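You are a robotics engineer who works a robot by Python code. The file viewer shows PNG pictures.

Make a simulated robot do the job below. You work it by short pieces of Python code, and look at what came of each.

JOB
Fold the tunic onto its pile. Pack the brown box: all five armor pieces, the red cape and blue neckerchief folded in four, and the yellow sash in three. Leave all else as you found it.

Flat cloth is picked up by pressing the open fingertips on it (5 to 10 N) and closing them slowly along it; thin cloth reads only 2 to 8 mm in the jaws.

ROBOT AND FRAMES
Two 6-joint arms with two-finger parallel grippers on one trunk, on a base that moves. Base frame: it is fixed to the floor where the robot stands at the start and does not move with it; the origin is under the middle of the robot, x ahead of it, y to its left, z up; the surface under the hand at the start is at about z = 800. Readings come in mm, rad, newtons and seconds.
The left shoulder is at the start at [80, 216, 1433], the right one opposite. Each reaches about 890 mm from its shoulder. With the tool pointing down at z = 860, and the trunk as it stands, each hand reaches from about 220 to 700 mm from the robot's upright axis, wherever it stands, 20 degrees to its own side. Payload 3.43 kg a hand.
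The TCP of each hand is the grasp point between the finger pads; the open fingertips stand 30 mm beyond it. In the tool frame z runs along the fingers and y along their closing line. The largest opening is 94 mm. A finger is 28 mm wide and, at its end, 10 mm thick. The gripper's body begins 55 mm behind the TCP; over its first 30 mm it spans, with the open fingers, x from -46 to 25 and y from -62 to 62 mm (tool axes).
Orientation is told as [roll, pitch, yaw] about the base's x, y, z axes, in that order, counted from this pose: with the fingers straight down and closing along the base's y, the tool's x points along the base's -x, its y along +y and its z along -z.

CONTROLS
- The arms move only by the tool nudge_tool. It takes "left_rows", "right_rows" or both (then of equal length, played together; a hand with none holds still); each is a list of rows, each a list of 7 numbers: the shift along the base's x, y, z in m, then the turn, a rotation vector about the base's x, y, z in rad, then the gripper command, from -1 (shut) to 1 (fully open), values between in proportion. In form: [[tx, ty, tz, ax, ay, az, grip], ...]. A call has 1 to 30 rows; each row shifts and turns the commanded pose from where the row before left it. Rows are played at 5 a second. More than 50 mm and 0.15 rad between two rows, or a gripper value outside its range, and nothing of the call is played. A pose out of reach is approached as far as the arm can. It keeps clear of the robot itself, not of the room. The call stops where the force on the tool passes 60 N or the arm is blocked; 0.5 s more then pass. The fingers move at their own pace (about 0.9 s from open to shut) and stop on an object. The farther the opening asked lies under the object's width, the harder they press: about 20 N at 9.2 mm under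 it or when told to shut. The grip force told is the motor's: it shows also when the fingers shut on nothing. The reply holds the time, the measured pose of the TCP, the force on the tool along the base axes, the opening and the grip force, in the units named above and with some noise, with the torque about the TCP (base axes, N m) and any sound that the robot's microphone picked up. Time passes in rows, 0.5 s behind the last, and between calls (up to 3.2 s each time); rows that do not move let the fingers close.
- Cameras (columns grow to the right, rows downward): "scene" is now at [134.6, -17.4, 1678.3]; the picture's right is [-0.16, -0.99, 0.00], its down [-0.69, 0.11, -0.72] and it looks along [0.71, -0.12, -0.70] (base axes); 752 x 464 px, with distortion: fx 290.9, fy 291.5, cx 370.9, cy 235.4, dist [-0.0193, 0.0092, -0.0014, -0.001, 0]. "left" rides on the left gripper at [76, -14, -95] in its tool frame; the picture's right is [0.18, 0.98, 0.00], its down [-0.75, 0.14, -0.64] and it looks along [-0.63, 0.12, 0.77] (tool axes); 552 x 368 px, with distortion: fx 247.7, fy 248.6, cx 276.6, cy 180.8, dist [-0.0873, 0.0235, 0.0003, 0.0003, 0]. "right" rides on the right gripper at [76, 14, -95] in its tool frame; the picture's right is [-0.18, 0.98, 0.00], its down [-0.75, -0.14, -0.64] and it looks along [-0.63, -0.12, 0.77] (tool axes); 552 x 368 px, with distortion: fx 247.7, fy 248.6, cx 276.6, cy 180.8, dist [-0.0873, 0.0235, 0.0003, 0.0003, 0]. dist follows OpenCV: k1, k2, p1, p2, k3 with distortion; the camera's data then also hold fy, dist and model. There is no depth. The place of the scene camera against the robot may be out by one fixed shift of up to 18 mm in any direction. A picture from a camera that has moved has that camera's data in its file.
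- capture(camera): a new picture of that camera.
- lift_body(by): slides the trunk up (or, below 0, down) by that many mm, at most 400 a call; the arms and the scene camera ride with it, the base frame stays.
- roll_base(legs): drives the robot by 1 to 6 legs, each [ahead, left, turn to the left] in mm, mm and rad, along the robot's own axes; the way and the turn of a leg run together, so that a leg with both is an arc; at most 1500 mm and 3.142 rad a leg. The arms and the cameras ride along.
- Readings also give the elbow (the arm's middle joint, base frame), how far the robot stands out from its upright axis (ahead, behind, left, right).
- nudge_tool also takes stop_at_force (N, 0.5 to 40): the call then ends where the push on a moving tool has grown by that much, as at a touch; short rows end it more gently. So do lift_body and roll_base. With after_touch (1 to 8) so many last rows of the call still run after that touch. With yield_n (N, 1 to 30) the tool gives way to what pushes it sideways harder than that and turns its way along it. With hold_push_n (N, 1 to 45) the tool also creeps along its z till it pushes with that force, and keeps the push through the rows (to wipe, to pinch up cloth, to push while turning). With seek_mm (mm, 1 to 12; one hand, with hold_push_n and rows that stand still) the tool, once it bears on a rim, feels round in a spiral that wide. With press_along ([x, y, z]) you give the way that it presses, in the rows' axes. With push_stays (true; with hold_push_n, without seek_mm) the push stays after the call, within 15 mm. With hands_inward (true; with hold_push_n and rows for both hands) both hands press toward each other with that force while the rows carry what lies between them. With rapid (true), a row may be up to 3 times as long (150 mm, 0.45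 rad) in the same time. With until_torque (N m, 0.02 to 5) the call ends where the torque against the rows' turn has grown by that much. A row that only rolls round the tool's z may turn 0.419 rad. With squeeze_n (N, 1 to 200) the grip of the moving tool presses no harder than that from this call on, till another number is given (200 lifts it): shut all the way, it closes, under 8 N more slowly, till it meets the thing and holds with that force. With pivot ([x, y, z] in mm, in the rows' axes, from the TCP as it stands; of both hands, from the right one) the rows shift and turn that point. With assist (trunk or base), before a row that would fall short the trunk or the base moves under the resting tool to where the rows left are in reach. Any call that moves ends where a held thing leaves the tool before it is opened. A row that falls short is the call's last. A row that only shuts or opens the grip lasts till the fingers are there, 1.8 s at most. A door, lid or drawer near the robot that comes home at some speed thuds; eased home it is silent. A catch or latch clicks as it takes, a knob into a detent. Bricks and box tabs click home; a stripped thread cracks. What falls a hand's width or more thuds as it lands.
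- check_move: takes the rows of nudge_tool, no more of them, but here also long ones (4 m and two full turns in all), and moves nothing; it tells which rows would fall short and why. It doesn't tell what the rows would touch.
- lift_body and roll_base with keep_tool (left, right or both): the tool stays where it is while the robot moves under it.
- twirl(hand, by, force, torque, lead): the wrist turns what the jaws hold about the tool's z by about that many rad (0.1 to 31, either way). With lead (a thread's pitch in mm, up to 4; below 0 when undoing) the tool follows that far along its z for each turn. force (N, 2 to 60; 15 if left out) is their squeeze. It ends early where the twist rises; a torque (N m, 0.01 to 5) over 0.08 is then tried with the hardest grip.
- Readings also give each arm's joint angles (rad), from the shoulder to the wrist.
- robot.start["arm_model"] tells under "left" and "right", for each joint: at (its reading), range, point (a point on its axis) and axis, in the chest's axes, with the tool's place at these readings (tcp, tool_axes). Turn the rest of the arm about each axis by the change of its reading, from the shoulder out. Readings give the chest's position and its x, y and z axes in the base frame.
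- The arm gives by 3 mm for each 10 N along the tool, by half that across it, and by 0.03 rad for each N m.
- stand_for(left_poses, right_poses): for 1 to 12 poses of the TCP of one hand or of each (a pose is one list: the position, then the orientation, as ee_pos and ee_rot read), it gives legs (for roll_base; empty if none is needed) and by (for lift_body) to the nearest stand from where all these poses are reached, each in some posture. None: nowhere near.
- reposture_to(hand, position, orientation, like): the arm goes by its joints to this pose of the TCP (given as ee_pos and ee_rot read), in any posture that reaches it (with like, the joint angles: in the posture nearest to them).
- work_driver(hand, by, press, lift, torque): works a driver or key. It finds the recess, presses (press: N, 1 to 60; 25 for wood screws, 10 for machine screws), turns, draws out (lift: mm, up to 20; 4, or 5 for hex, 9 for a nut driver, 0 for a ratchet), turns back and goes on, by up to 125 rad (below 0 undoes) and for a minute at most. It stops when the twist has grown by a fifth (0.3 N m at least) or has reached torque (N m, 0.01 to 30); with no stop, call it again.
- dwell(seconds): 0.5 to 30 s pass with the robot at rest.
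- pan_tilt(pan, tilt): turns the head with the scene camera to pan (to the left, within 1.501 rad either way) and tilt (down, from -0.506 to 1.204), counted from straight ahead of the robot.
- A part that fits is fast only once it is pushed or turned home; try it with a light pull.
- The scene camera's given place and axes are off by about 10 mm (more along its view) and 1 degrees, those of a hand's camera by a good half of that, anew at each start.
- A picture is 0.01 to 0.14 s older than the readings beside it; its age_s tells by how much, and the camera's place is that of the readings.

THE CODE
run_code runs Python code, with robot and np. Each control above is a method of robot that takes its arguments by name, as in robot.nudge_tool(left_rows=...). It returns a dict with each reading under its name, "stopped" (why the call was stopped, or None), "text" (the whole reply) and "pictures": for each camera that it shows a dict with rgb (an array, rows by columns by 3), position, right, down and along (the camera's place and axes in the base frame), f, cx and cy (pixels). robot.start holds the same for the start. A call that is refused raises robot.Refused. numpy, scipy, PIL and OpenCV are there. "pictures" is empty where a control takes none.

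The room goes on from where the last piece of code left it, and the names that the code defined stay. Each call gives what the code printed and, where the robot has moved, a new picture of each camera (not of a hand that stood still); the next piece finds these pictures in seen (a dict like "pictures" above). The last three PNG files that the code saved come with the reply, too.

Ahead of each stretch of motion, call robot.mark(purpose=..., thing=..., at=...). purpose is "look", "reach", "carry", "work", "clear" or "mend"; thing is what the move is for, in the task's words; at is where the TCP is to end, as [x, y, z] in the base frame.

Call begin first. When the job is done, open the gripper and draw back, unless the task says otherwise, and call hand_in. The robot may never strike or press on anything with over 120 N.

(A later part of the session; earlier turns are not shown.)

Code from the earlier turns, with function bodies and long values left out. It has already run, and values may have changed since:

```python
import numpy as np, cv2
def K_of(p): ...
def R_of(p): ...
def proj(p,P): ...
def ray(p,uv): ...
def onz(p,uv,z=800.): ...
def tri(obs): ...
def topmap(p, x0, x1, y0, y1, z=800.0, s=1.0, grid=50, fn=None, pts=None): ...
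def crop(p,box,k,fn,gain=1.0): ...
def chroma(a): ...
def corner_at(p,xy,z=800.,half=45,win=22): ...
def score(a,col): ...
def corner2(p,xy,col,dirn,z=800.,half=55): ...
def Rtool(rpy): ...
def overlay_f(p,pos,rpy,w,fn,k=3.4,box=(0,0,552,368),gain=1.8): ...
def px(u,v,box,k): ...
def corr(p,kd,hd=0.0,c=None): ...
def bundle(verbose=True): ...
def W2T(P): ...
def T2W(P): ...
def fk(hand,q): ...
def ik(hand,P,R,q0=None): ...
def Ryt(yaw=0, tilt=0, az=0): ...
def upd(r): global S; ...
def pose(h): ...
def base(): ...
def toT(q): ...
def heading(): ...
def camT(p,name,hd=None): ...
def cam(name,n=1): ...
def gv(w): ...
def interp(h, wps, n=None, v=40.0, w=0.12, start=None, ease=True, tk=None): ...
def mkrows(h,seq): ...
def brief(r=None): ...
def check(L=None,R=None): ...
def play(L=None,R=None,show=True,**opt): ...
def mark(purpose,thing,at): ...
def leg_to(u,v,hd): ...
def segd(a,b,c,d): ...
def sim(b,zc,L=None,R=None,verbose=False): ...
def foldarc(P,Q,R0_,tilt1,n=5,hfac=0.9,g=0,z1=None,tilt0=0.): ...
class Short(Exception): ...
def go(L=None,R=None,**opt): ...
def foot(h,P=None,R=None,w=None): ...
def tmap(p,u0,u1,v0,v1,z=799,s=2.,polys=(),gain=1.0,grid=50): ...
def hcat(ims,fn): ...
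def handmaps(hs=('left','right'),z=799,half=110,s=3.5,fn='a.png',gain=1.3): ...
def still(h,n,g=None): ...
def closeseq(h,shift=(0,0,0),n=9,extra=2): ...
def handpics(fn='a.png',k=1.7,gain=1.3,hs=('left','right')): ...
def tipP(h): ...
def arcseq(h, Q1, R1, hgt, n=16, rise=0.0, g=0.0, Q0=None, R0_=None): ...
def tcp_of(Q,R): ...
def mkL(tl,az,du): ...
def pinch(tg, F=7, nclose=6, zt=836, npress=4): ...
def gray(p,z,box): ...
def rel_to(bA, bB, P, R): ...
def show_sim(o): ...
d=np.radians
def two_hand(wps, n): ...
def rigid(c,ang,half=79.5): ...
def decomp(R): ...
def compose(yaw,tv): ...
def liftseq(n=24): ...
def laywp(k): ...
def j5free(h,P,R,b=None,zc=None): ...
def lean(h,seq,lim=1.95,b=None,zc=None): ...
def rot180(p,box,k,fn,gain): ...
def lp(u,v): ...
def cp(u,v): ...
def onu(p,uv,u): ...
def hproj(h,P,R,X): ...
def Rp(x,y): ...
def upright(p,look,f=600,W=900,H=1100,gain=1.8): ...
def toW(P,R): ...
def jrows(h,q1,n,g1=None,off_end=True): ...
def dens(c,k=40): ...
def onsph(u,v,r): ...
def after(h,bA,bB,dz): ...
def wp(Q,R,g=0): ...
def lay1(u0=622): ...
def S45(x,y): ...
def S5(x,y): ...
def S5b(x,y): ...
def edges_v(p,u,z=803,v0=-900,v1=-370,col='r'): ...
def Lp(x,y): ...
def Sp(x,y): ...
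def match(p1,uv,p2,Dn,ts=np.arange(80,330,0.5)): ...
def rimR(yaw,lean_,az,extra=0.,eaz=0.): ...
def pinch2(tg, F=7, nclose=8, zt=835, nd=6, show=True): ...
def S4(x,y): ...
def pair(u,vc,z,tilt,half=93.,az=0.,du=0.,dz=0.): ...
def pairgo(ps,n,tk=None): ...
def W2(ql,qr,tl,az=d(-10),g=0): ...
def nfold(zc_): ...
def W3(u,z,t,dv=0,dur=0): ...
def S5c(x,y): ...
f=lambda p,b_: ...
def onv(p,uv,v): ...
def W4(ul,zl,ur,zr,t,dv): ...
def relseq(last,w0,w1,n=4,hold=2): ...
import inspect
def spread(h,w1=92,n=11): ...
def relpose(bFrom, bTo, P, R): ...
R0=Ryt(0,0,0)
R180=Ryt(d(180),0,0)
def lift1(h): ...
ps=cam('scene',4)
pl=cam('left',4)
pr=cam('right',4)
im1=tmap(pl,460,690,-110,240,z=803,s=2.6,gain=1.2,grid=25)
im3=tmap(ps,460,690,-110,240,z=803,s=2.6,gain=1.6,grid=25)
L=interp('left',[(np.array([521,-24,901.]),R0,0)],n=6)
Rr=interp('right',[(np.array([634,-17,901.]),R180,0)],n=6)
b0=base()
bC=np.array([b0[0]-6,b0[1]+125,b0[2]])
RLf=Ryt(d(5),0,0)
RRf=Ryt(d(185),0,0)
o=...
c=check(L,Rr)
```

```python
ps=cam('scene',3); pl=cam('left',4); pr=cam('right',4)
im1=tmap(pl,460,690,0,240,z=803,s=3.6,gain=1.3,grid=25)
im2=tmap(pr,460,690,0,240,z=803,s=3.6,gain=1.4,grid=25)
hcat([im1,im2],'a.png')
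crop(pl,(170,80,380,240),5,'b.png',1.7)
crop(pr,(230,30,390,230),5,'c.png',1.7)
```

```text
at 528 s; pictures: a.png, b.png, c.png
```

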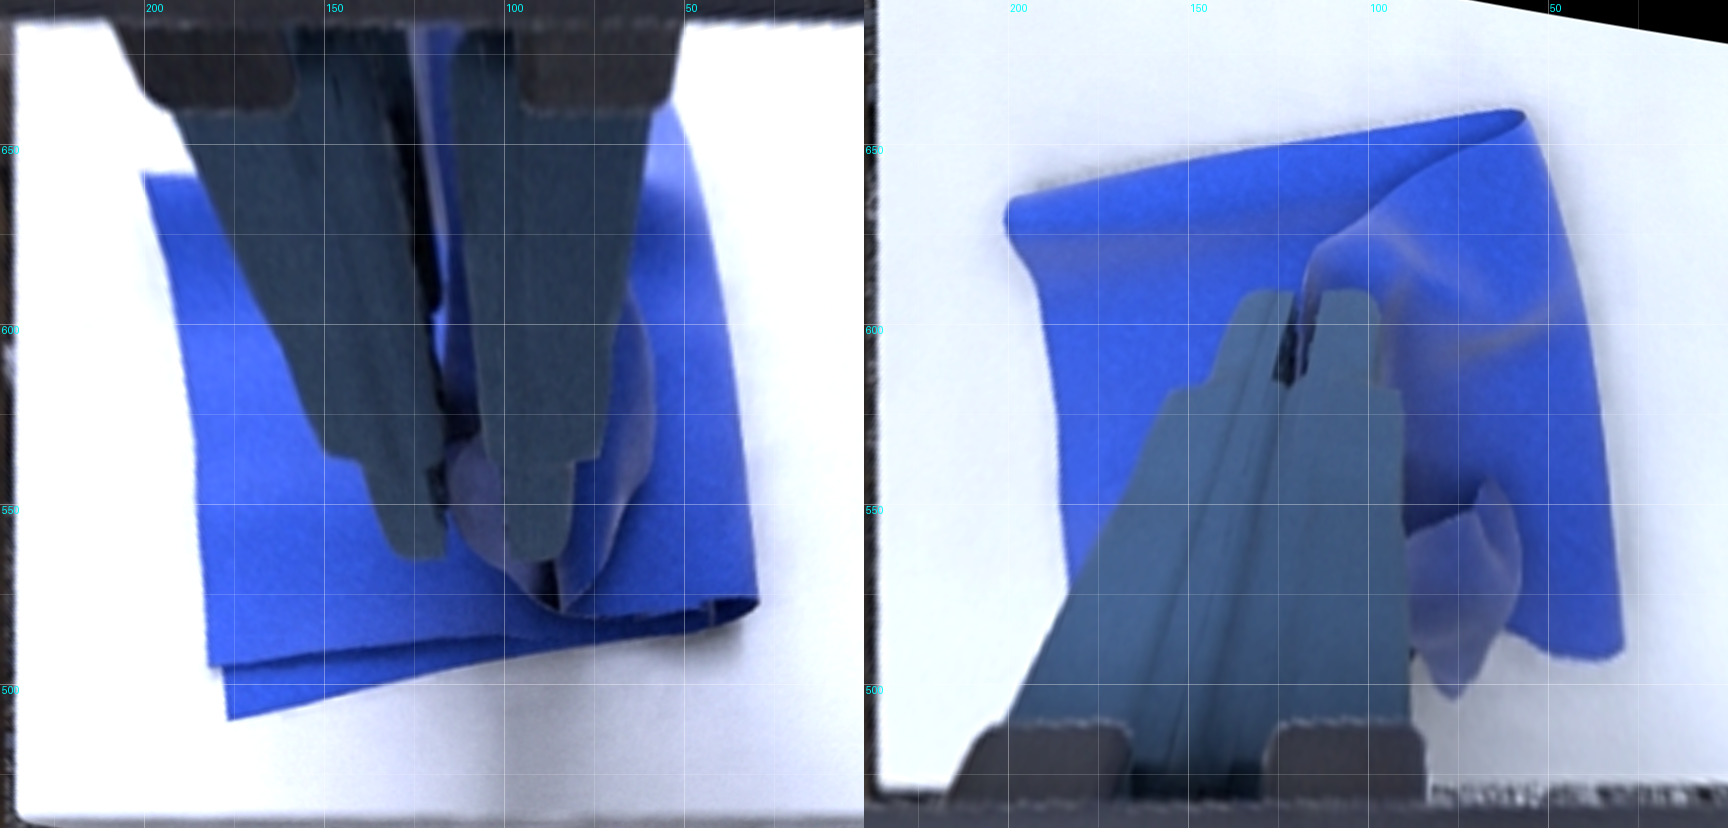

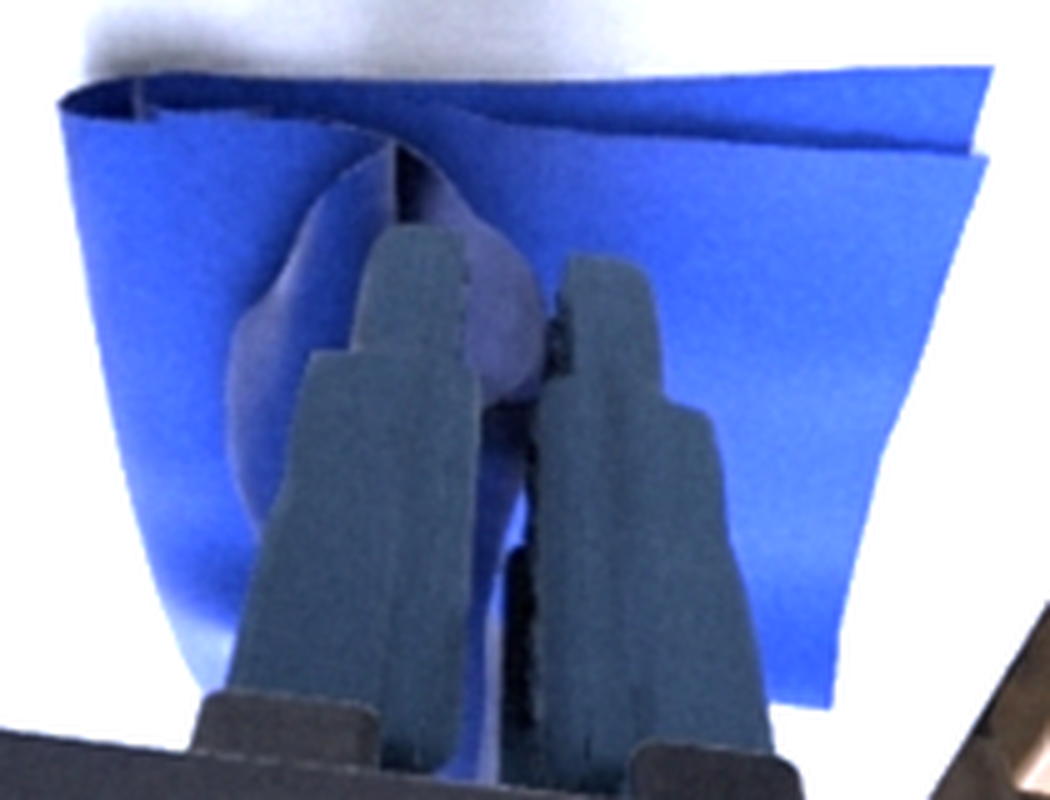

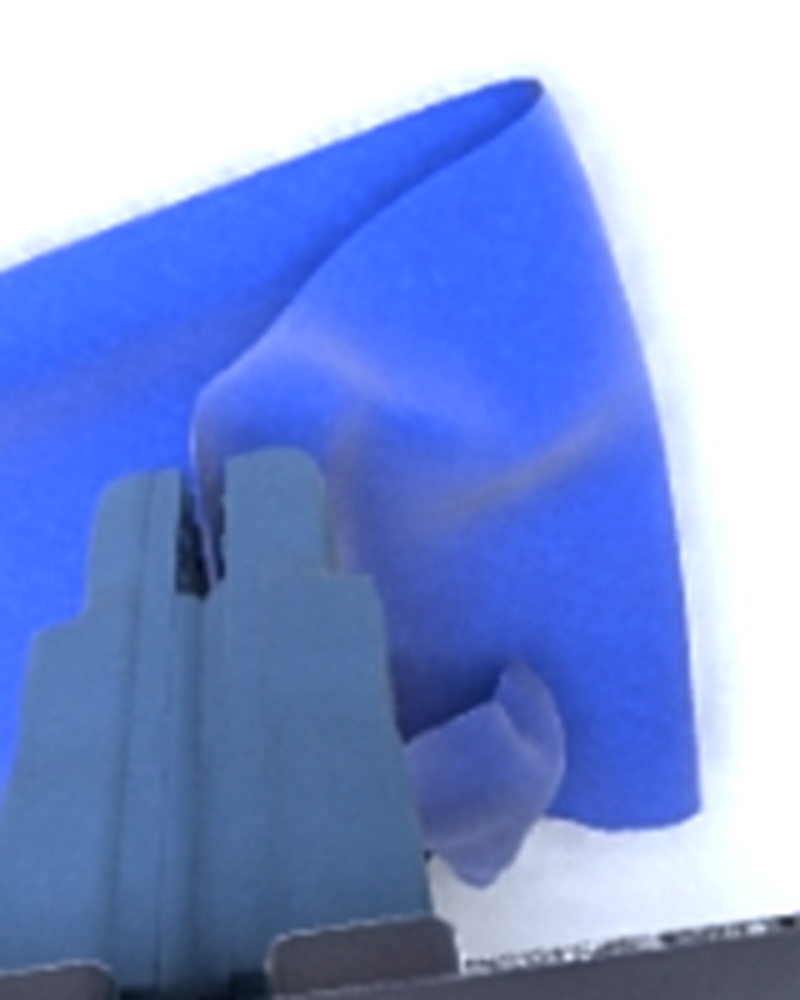

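```python
yw=d(8)
RLf=Ryt(yw,0,0); RRf=Ryt(yw+np.pi,0,0)
L=interp('left',[(np.array([514,128,872.]),Ryt(yw/2,0,0),0),(np.array([514,142,840.]),RLf,0)],n=8)
Rr=interp('right',[(np.array([626,137,872.]),Ryt(yw/2+np.pi,0,0),0),(np.array([625.5,154,842.]),RRf,0)],n=8)
c=check(L,Rr); print(c)
if c.startswith('every'):
    mark('work','blue neckerchief',Rr[-1][0]); go(L,Rr)
    handmaps(('left','right'),z=805,half=120,s=3.6,fn='a.png',gain=1.4)
```

```text
every row is in reach
t=530.4 stopped=None base=[224.599, -206.704, 0.769] chest z=1405.4
 left: P=[513.9, 140.3, 841.2] z=[0.0, 0.01, -1.0] y=[-0.14, 0.99, 0.0] F=[-0.3, -1.0, 0.7] w=2.0 gf=4.3 q=[-0.433, 0.136, 0.0, 1.534, -0.003, -1.665, -0.197]
 right: P=[625.9, 152.5, 843.6] z=[0.0, -0.0, -1.0] y=[0.14, -0.99, 0.0] F=[1.1, 1.1, 1.5] w=3.4 gf=20.2 q=[-0.398, 0.417, 0.0, 1.143, -0.002, -1.562, -2.114]
 left joints allow a turn about the tool's z of: [2.793, -3.142] | right joints allow a turn about the tool's z of: [2.618, -0.873]
at 530 s; pictures: scene, right, left, a.png
```

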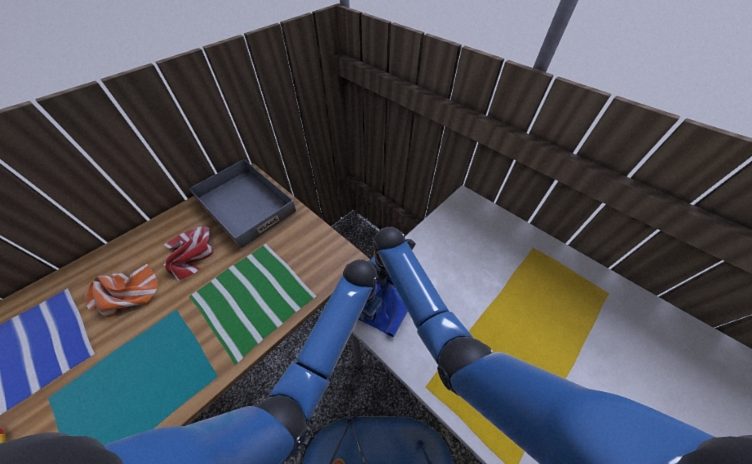

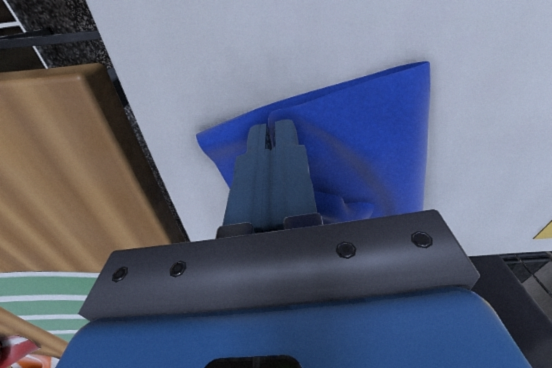

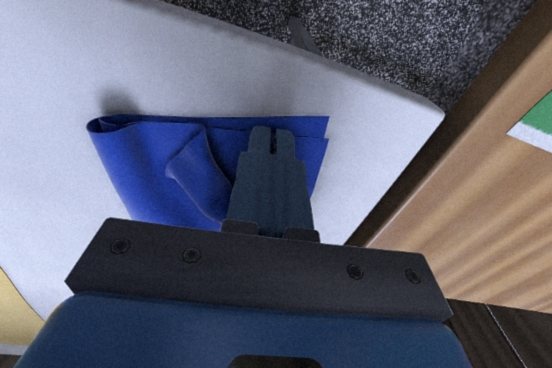

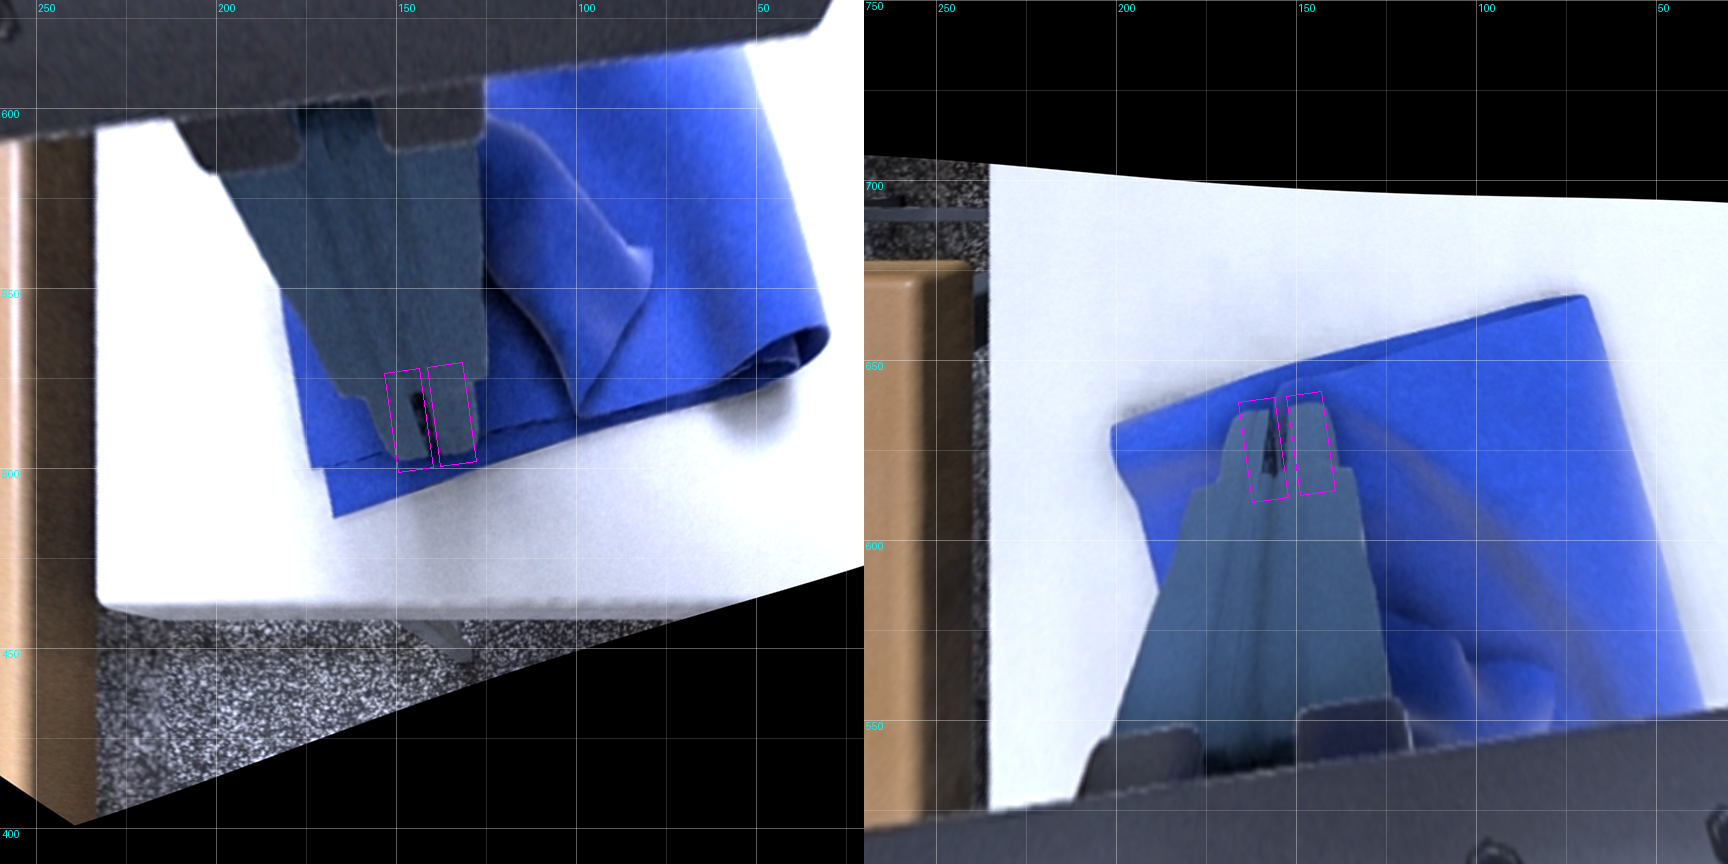

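```python
ps=cam('scene',4); pl=cam('left',4); pr=cam('right',4)
crop(pl,(75,95,345,245),5,'a.png',1.8)
crop(pr,(190,50,440,240),5,'b.png',1.8)
crop(ps,(330,260,420,345),10,'c.png',2.0)
brief()
```

```text
t=530.4 stopped=None base=[224.599, -206.704, 0.769] chest z=1405.4
 left: P=[513.9, 140.3, 841.2] z=[0.0, 0.01, -1.0] y=[-0.14, 0.99, 0.0] F=[-0.3, -1.0, 0.7] w=2.0 gf=4.3 q=[-0.433, 0.136, 0.0, 1.534, -0.003, -1.665, -0.197]
 right: P=[625.9, 152.5, 843.6] z=[0.0, -0.0, -1.0] y=[0.14, -0.99, 0.0] F=[1.1, 1.1, 1.5] w=3.4 gf=20.2 q=[-0.398, 0.417, 0.0, 1.143, -0.002, -1.562, -2.114]
 left joints allow a turn about the tool's z of: [2.793, -3.142] | right joints allow a turn about the tool's z of: [2.618, -0.873]
at 530 s; pictures: a.png, b.png, c.png
```

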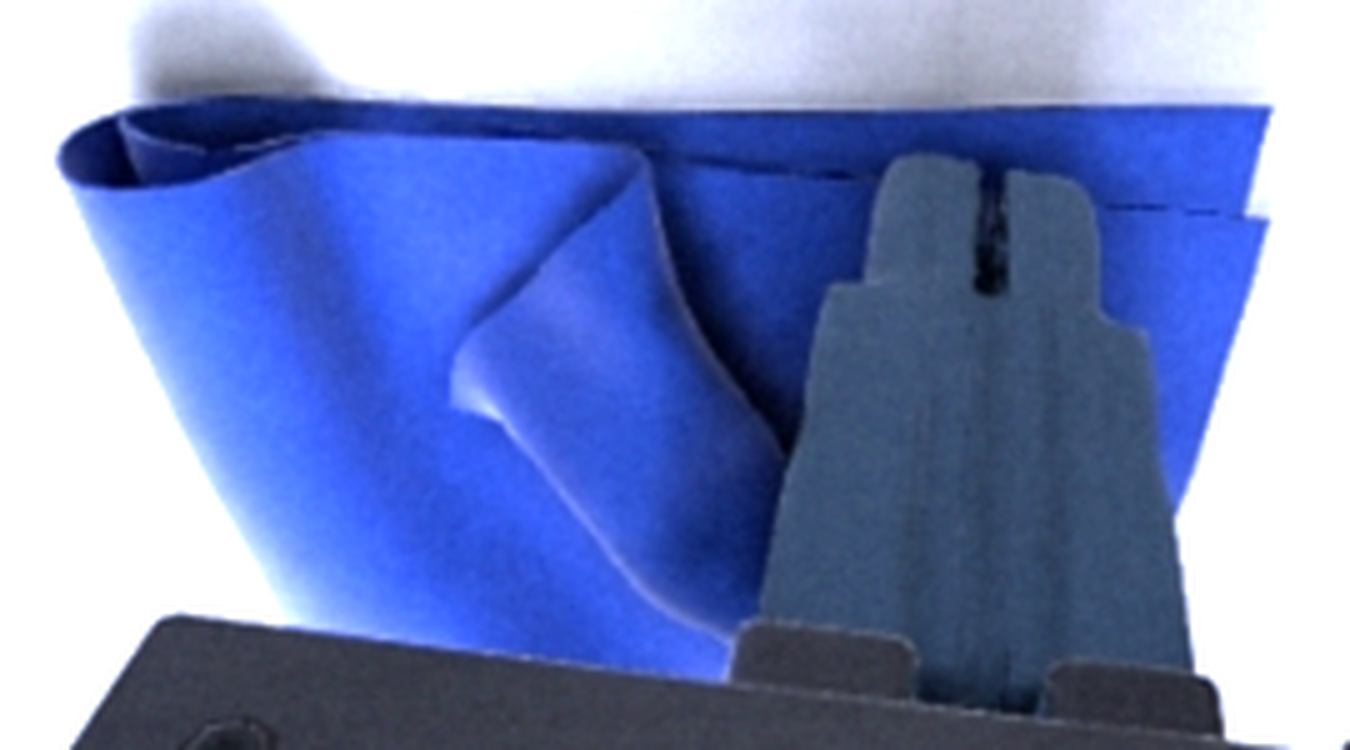

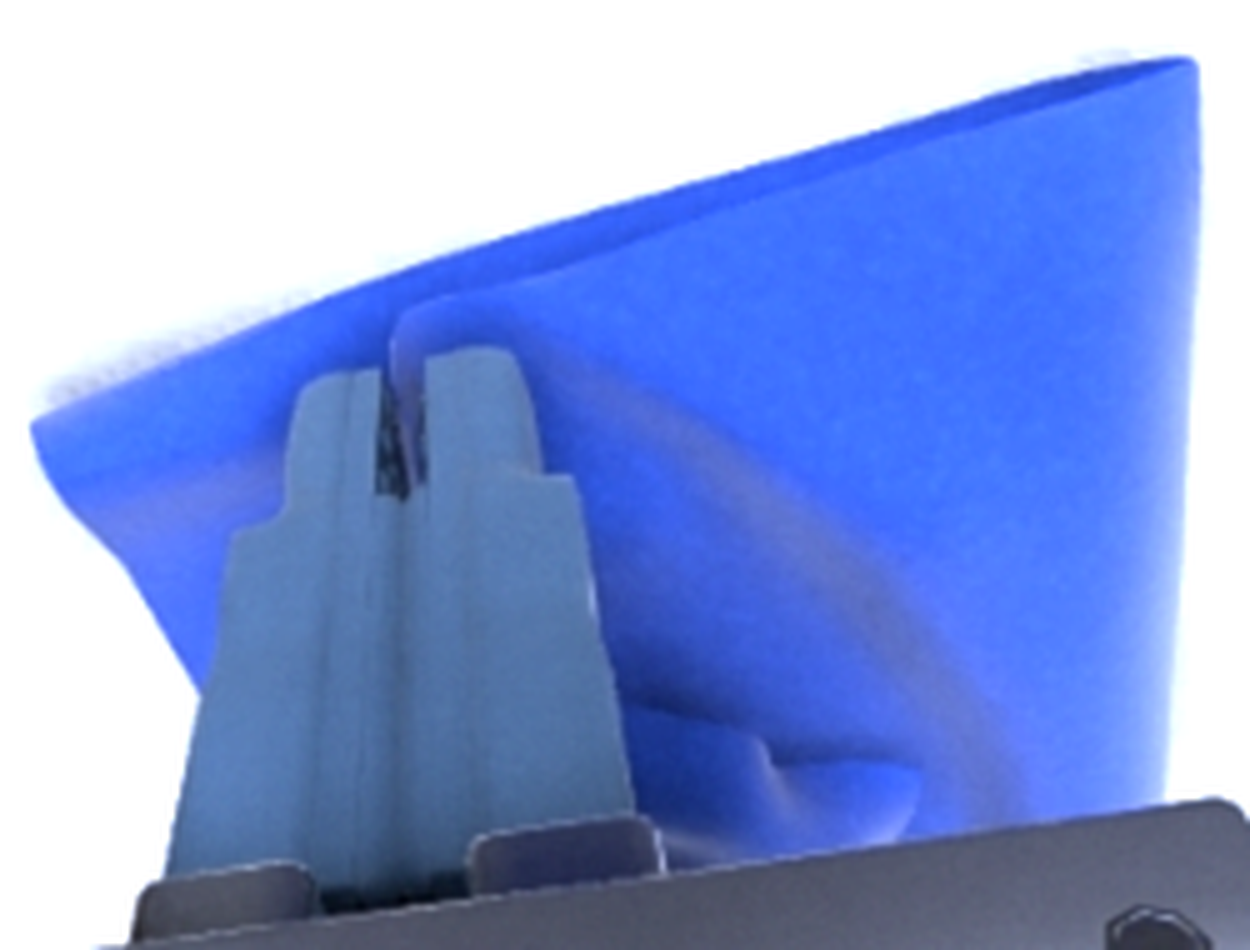

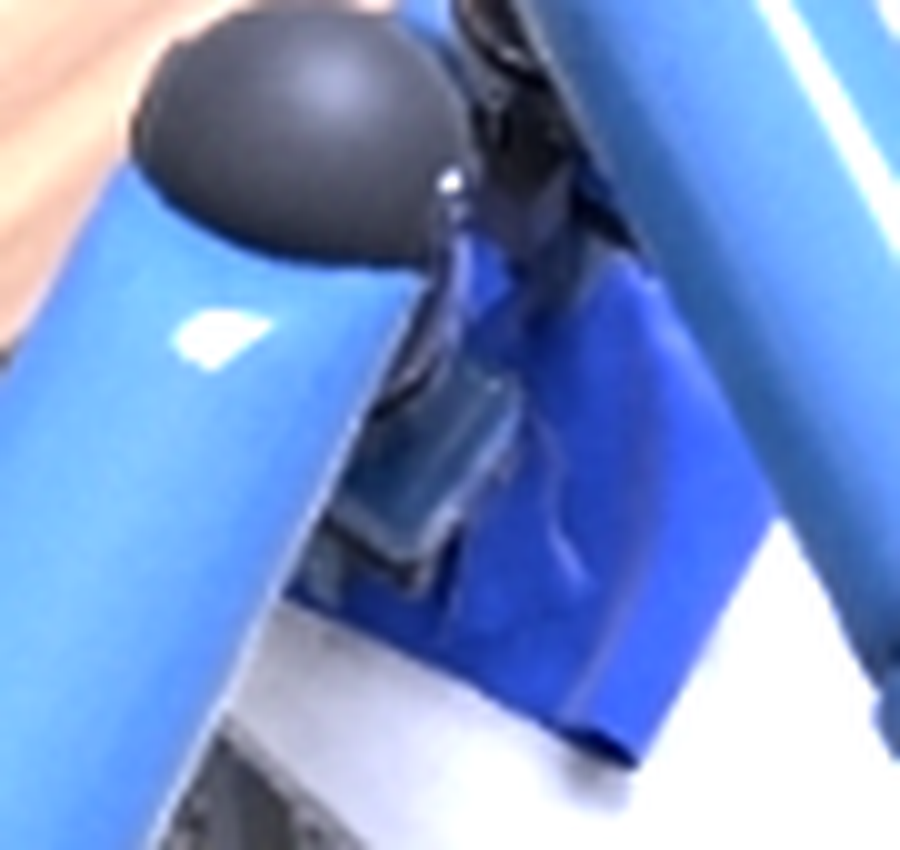

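```python
def from_O(O,yaw,t,w,sgn=1):
    # pose whose trailing finger's inner bottom corner is at O; stroke direction a = yaw+90deg
    a=np.array([-np.sin(yaw),np.cos(yaw),0])
    R=Ryt(yaw+(np.pi if sgn>0 else 0),t,yaw+np.pi/2)
    z=R[:,2]; y=R[:,1]; y=y if y@a>0 else -y
    return (np.array(O,float)-31*z+y*w/2,R,w)
yw=d(12); a=np.array([-np.sin(yw),np.cos(yw),0])
PR,RRc=pose('right')[:2]
O0=PR+[0,0,-31]-a*1.7
w1=from_O(O0+[0,0,-1],d(9),0.03,28); w2=from_O(O0+a*55+[0,0,-2.5],yw,0.16,50); w3=from_O(O0+a*58+[0,0,32],yw,0.2,36)
Rr=interp('right',[w1],n=4,ease=False); Rr+=interp('right',[w2],n=7,start=Rr[-1],ease=False); Rr+=interp('right',[w3],n=3,start=Rr[-1],ease=False)
PL,RLc=pose('left')[:2]
L=interp('left',[(PL+[-6,2,30],RLc,10),(np.array([400,150,915.]),Ryt(0,0,0),30)],n=len(Rr))
c=check(L,Rr); print(c)
print([np.round(x[0]) for x in Rr])
if c.startswith('every'):
    mark('work','blue neckerchief',Rr[-1][0]); go(L,Rr)
    ps=cam('scene',3); pr=cam('right',4); pl=cam('left',4)
    hcat([tmap(pl,460,690,0,240,z=806,s=3.6,gain=1.3,grid=25),tmap(pr,460,690,0,240,z=806,s=3.6,gain=1.4,grid=25)],'a.png')
```

```text
every row is in reach
[array([625., 155., 843.]), array([625., 158., 843.]), array([625., 161., 843.]), array([624., 164., 843.]), array([622., 172., 843.]), array([620., 181., 843.]), array([618., 190., 844.]), array([616., 198., 844.]), array([615., 207., 844.]), array([613., 215., 844.]), array([611., 224., 845.]), array([611., 222., 856.]), array([611., 221., 867.]), array([612., 219., 879.])]
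t=534.3 stopped=None base=[224.599, -206.704, 0.769] chest z=1405.4
 left: P=[400.2, 150.0, 914.8] z=[-0.0, -0.0, -1.0] y=[-0.0, 1.0, -0.0] F=[-0.5, -0.4, -1.2] w=30.3 gf=0.1 q=[-0.276, -0.108, 0.0, 2.046, 0.002, -1.941, -0.489]
 right: P=[611.9, 219.3, 878.6] z=[-0.04, 0.2, -0.98] y=[0.2, -0.96, -0.2] F=[0.0, 0.0, -0.6] w=36.4 gf=0.0 q=[-0.428, 0.482, 0.0, 1.138, 0.11, -1.449, -2.157]
 left joints allow a turn about the tool's z of: [2.443, -3.491] | right joints allow a turn about the tool's z of: [5.061, -0.698]
at 534 s; pictures: scene, right, left, a.png
```

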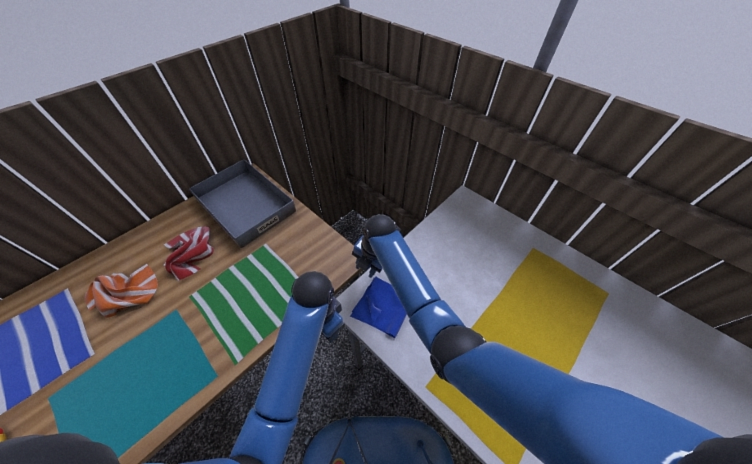

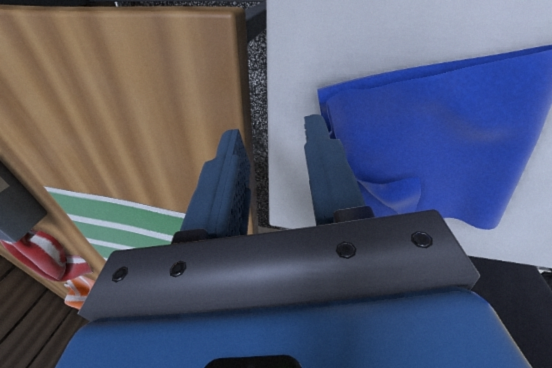

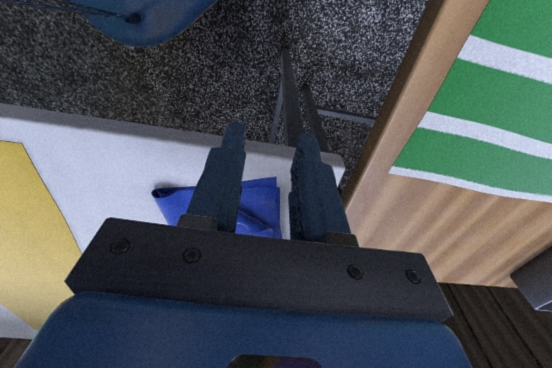

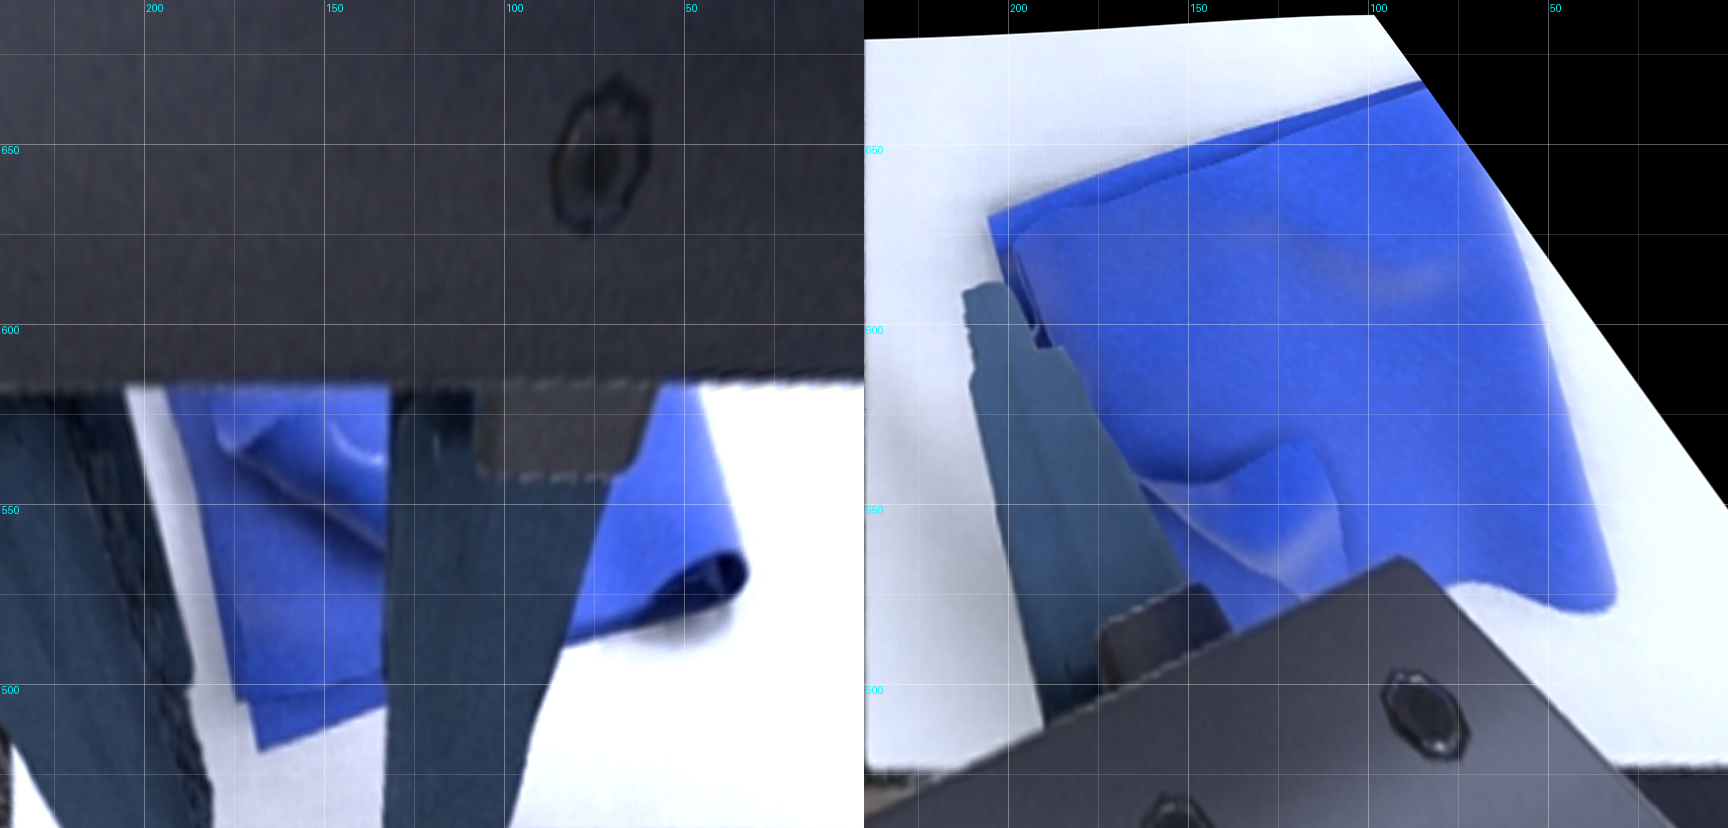

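```python
yw=d(43); s=np.array([-np.sin(yw),np.cos(yw),0])
RS=Ryt(yw+np.pi,0.06,yw+np.pi/2)
C=np.array([582.5,102.5,0])
Rr=interp('right',[(np.array([592,130,880.]),Ryt(d(215),0.08,d(125)),10),(C+[0,0,858]-s*2,RS,4)],n=9)
c=check(None,Rr); print(c)
if c.startswith('every'):
    mark('mend','blue neckerchief',Rr[-1][0]); go(None,Rr)
    ps=cam('scene',3); pr=cam('right',4); pl=cam('left',3)
    hcat([tmap(pr,460,690,0,240,z=810,s=3.8,gain=1.5,grid=25,polys=foot('right')),tmap(ps,460,690,0,240,z=810,s=3.8,gain=1.6,grid=25)],'a.png')
```

```text
every row is in reach
t=536.6 stopped=None base=[224.599, -206.704, 0.769] chest z=1405.4
 left: P=[400.2, 150.0, 914.9] z=[-0.0, -0.0, -1.0] y=[-0.0, 1.0, -0.0] F=[-1.0, -0.5, -1.3] w=30.3 gf=0.1 q=[-0.276, -0.108, 0.0, 2.046, 0.002, -1.941, -0.489]
 right: P=[583.6, 101.1, 858.1] z=[-0.04, 0.05, -1.0] y=[0.68, -0.73, -0.06] F=[-0.7, 0.0, 0.9] w=4.8 gf=0.0 q=[-0.415, 0.201, 0.0, 1.503, 0.054, -1.676, -2.707]
 right joints allow a turn about the tool's z of: [5.585, -0.175]
at 537 s; pictures: scene, right, a.png
```

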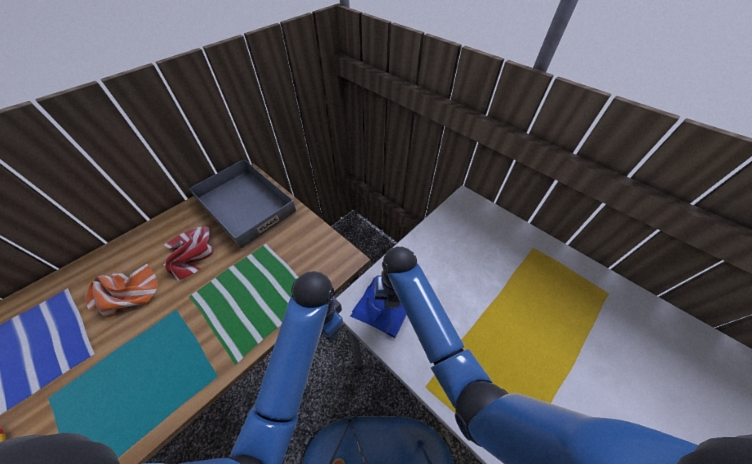

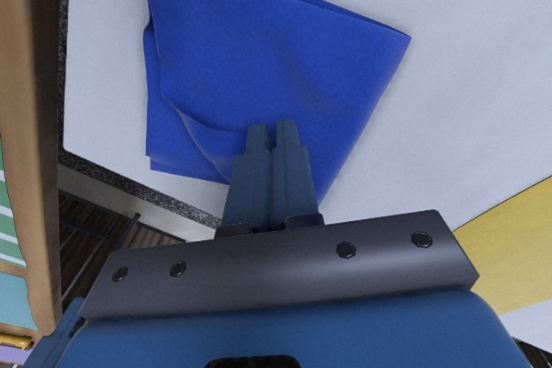

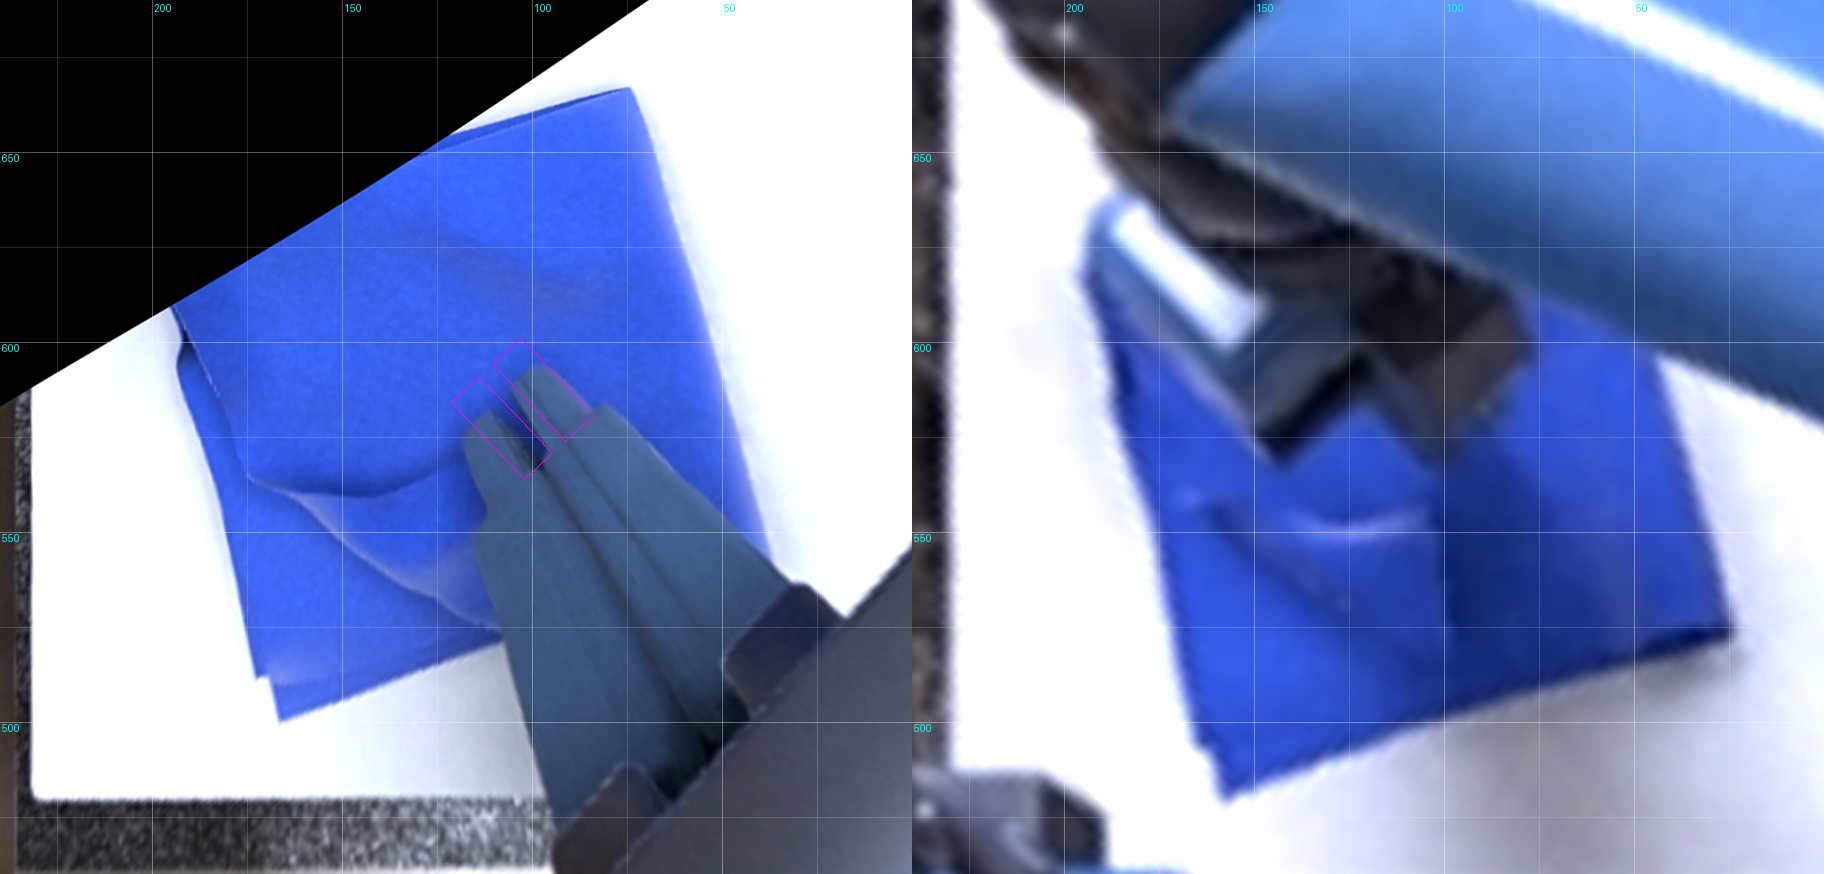

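```python
C2=np.array([581,99,835.5])
Rr=interp('right',[(C2,RS,4)],n=4)
mark('mend','blue neckerchief',C2+s*44); go(None,Rr,show=False)
go(None,still('right',4),hold_push_n=4)
P,R=pose('right')[:2]
Rr=[(P+s*(88*i/11)/2+[0,0,0.06*(88*i/11)/2],R,4+88*i/11) for i in range(1,12)]; Rr.append(Rr[-1])
print(check(None,Rr))
go(None,Rr,hold_push_n=4)
ps=cam('scene',3); pr=cam('right',4); pl=cam('left',3)
hcat([tmap(pr,460,690,0,240,z=805,s=3.8,gain=1.5,grid=25,polys=foot('right')),tmap(pl,460,690,0,240,z=805,s=3.8,gain=1.4,grid=25)],'a.png')
```

```text
t=538.6 stopped=None base=[224.599, -206.704, 0.767] chest z=1405.5
 left: P=[400.0, 149.6, 915.0] z=[-0.0, -0.0, -1.0] y=[-0.0, 1.0, -0.0] F=[-0.5, -0.2, -2.0] w=30.3 gf=0.1 q=[-0.276, -0.108, 0.0, 2.044, 0.002, -1.941, -0.489]
 right: P=[581.0, 99.6, 832.6] z=[-0.04, 0.05, -1.0] y=[0.68, -0.73, -0.06] F=[0.5, -0.2, 5.3] w=4.8 gf=0.1 q=[-0.419, 0.197, 0.0, 1.426, 0.052, -1.595, -2.705]
 right joints allow a turn about the tool's z of: [5.585, -0.175]
every row is in reach
t=541.3 stopped=None base=[224.599, -206.704, 0.767] chest z=1405.4
 left: P=[400.1, 149.7, 915.0] z=[-0.0, -0.0, -1.0] y=[-0.0, 1.0, -0.0] F=[-0.6, -0.4, -2.1] w=30.3 gf=0.0 q=[-0.276, -0.108, 0.0, 2.046, 0.002, -1.941, -0.489]
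 right: P=[552.3, 131.6, 835.1] z=[-0.04, 0.04, -1.0] y=[0.68, -0.73, -0.06] F=[1.0, 2.0, 4.0] w=91.8 gf=0.3 q=[-0.506, 0.262, 0.0, 1.347, 0.049, -1.583, -2.615]
 right joints allow a turn about the tool's z of: [5.585, -0.349]
at 541 s; pictures: scene, right, a.png
```

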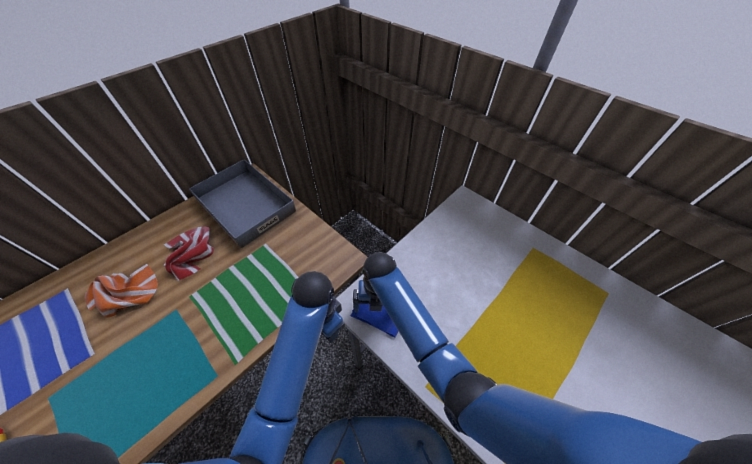

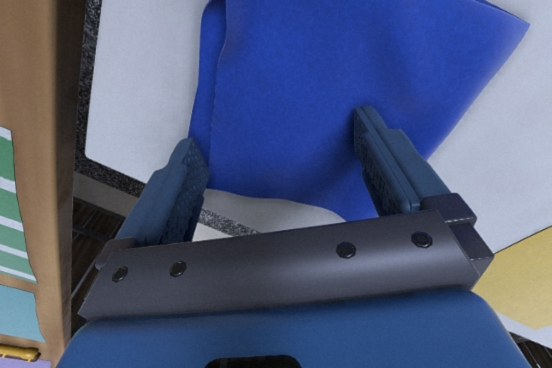

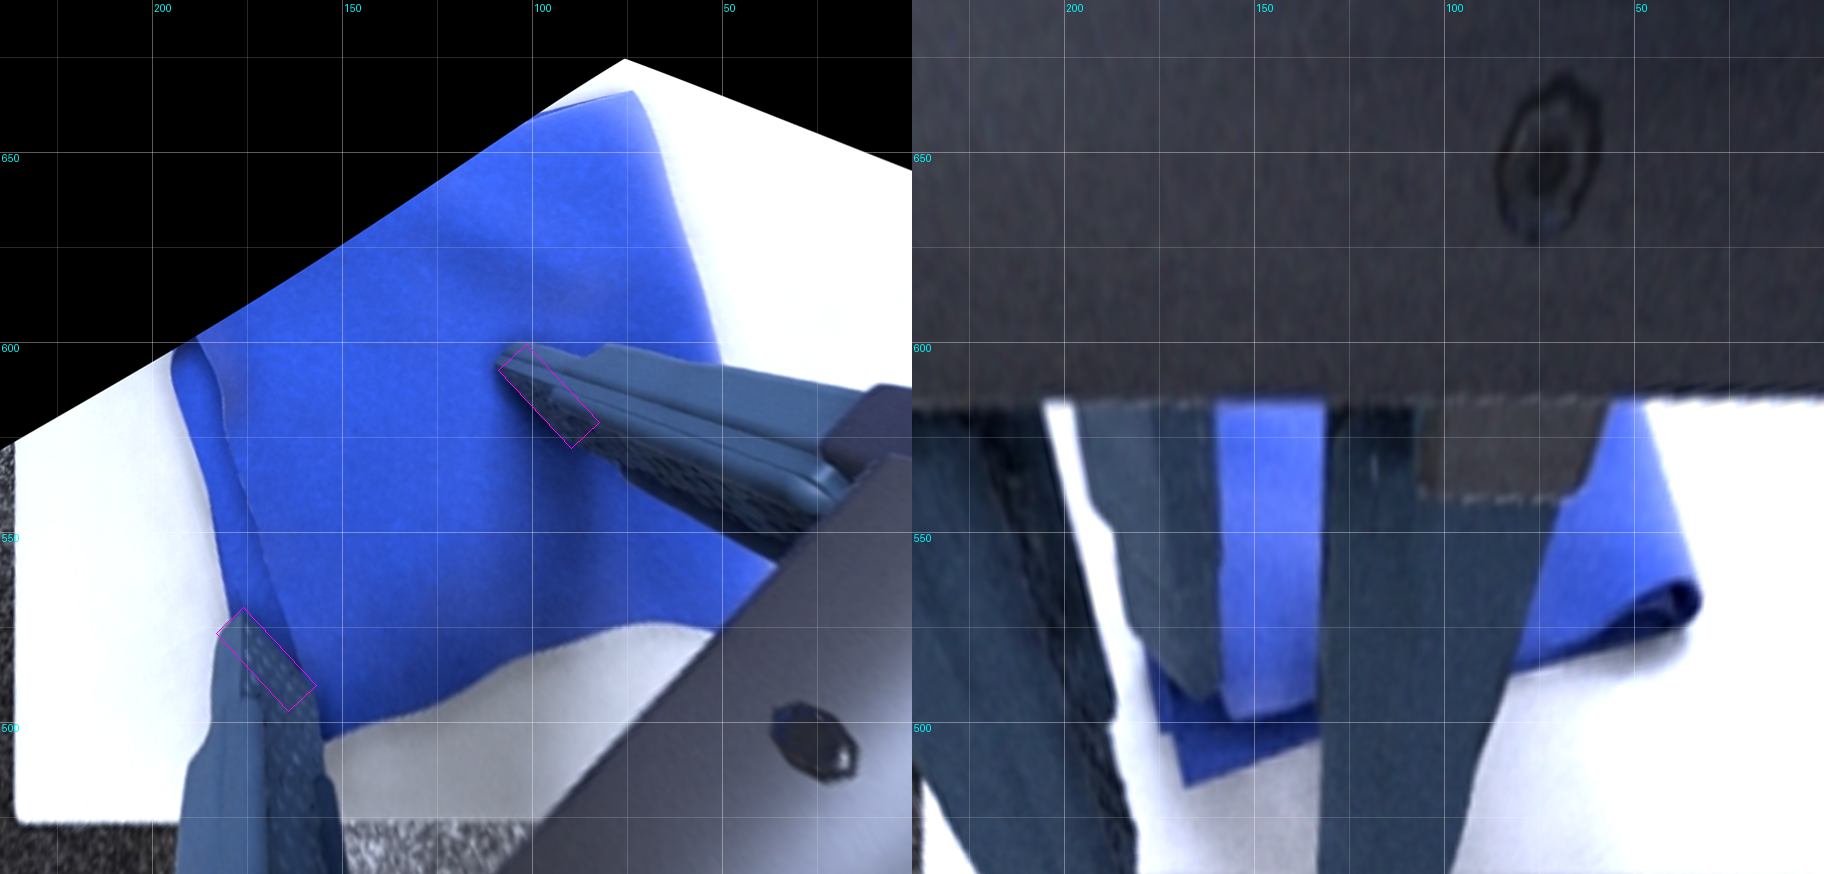

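```python
yw=d(16); a=np.array([-np.sin(yw),np.cos(yw),0]); RP=Ryt(yw+np.pi,0,0)
P,R=pose('right')[:2]
Rr=interp('right',[(P+[0,0,22],R,90),(np.array([575,98,872.]),Ryt(d(208),0.02,d(120)),68),(np.array([591.5,71,866.]),RP,48)],n=9)
c=check(None,Rr); print(c)
if c.startswith('every'):
    mark('reach','blue neckerchief',[591.5,71,832]); go(None,Rr)
    ps=cam('scene',3); pr=cam('right',4); pl=cam('left',3)
    hcat([tmap(pr,460,690,0,240,z=808,s=3.8,gain=1.5,grid=25,polys=foot('right')),tmap(ps,460,690,0,240,z=808,s=3.8,gain=1.6,grid=25)],'a.png')
    crop(pl,(140,150,300,250),7,'b.png',1.6)
```

```text
every row is in reach
t=544.9 stopped=None base=[224.599, -206.704, 0.769] chest z=1405.4
 left: P=[400.2, 149.9, 914.9] z=[-0.0, -0.0, -1.0] y=[-0.0, 1.0, -0.0] F=[-1.3, -0.8, -2.1] w=30.3 gf=0.0 q=[-0.276, -0.108, 0.0, 2.046, 0.002, -1.941, -0.489]
 right: P=[590.4, 70.1, 864.1] z=[-0.0, 0.0, -1.0] y=[0.28, -0.96, -0.0] F=[1.4, 2.7, 0.3] w=48.3 gf=0.1 q=[-0.396, 0.141, 0.0, 1.6, 0.003, -1.737, -2.257]
 right joints allow a turn about the tool's z of: [5.236, -0.698]
at 545 s; pictures: scene, right, a.png, b.png
```

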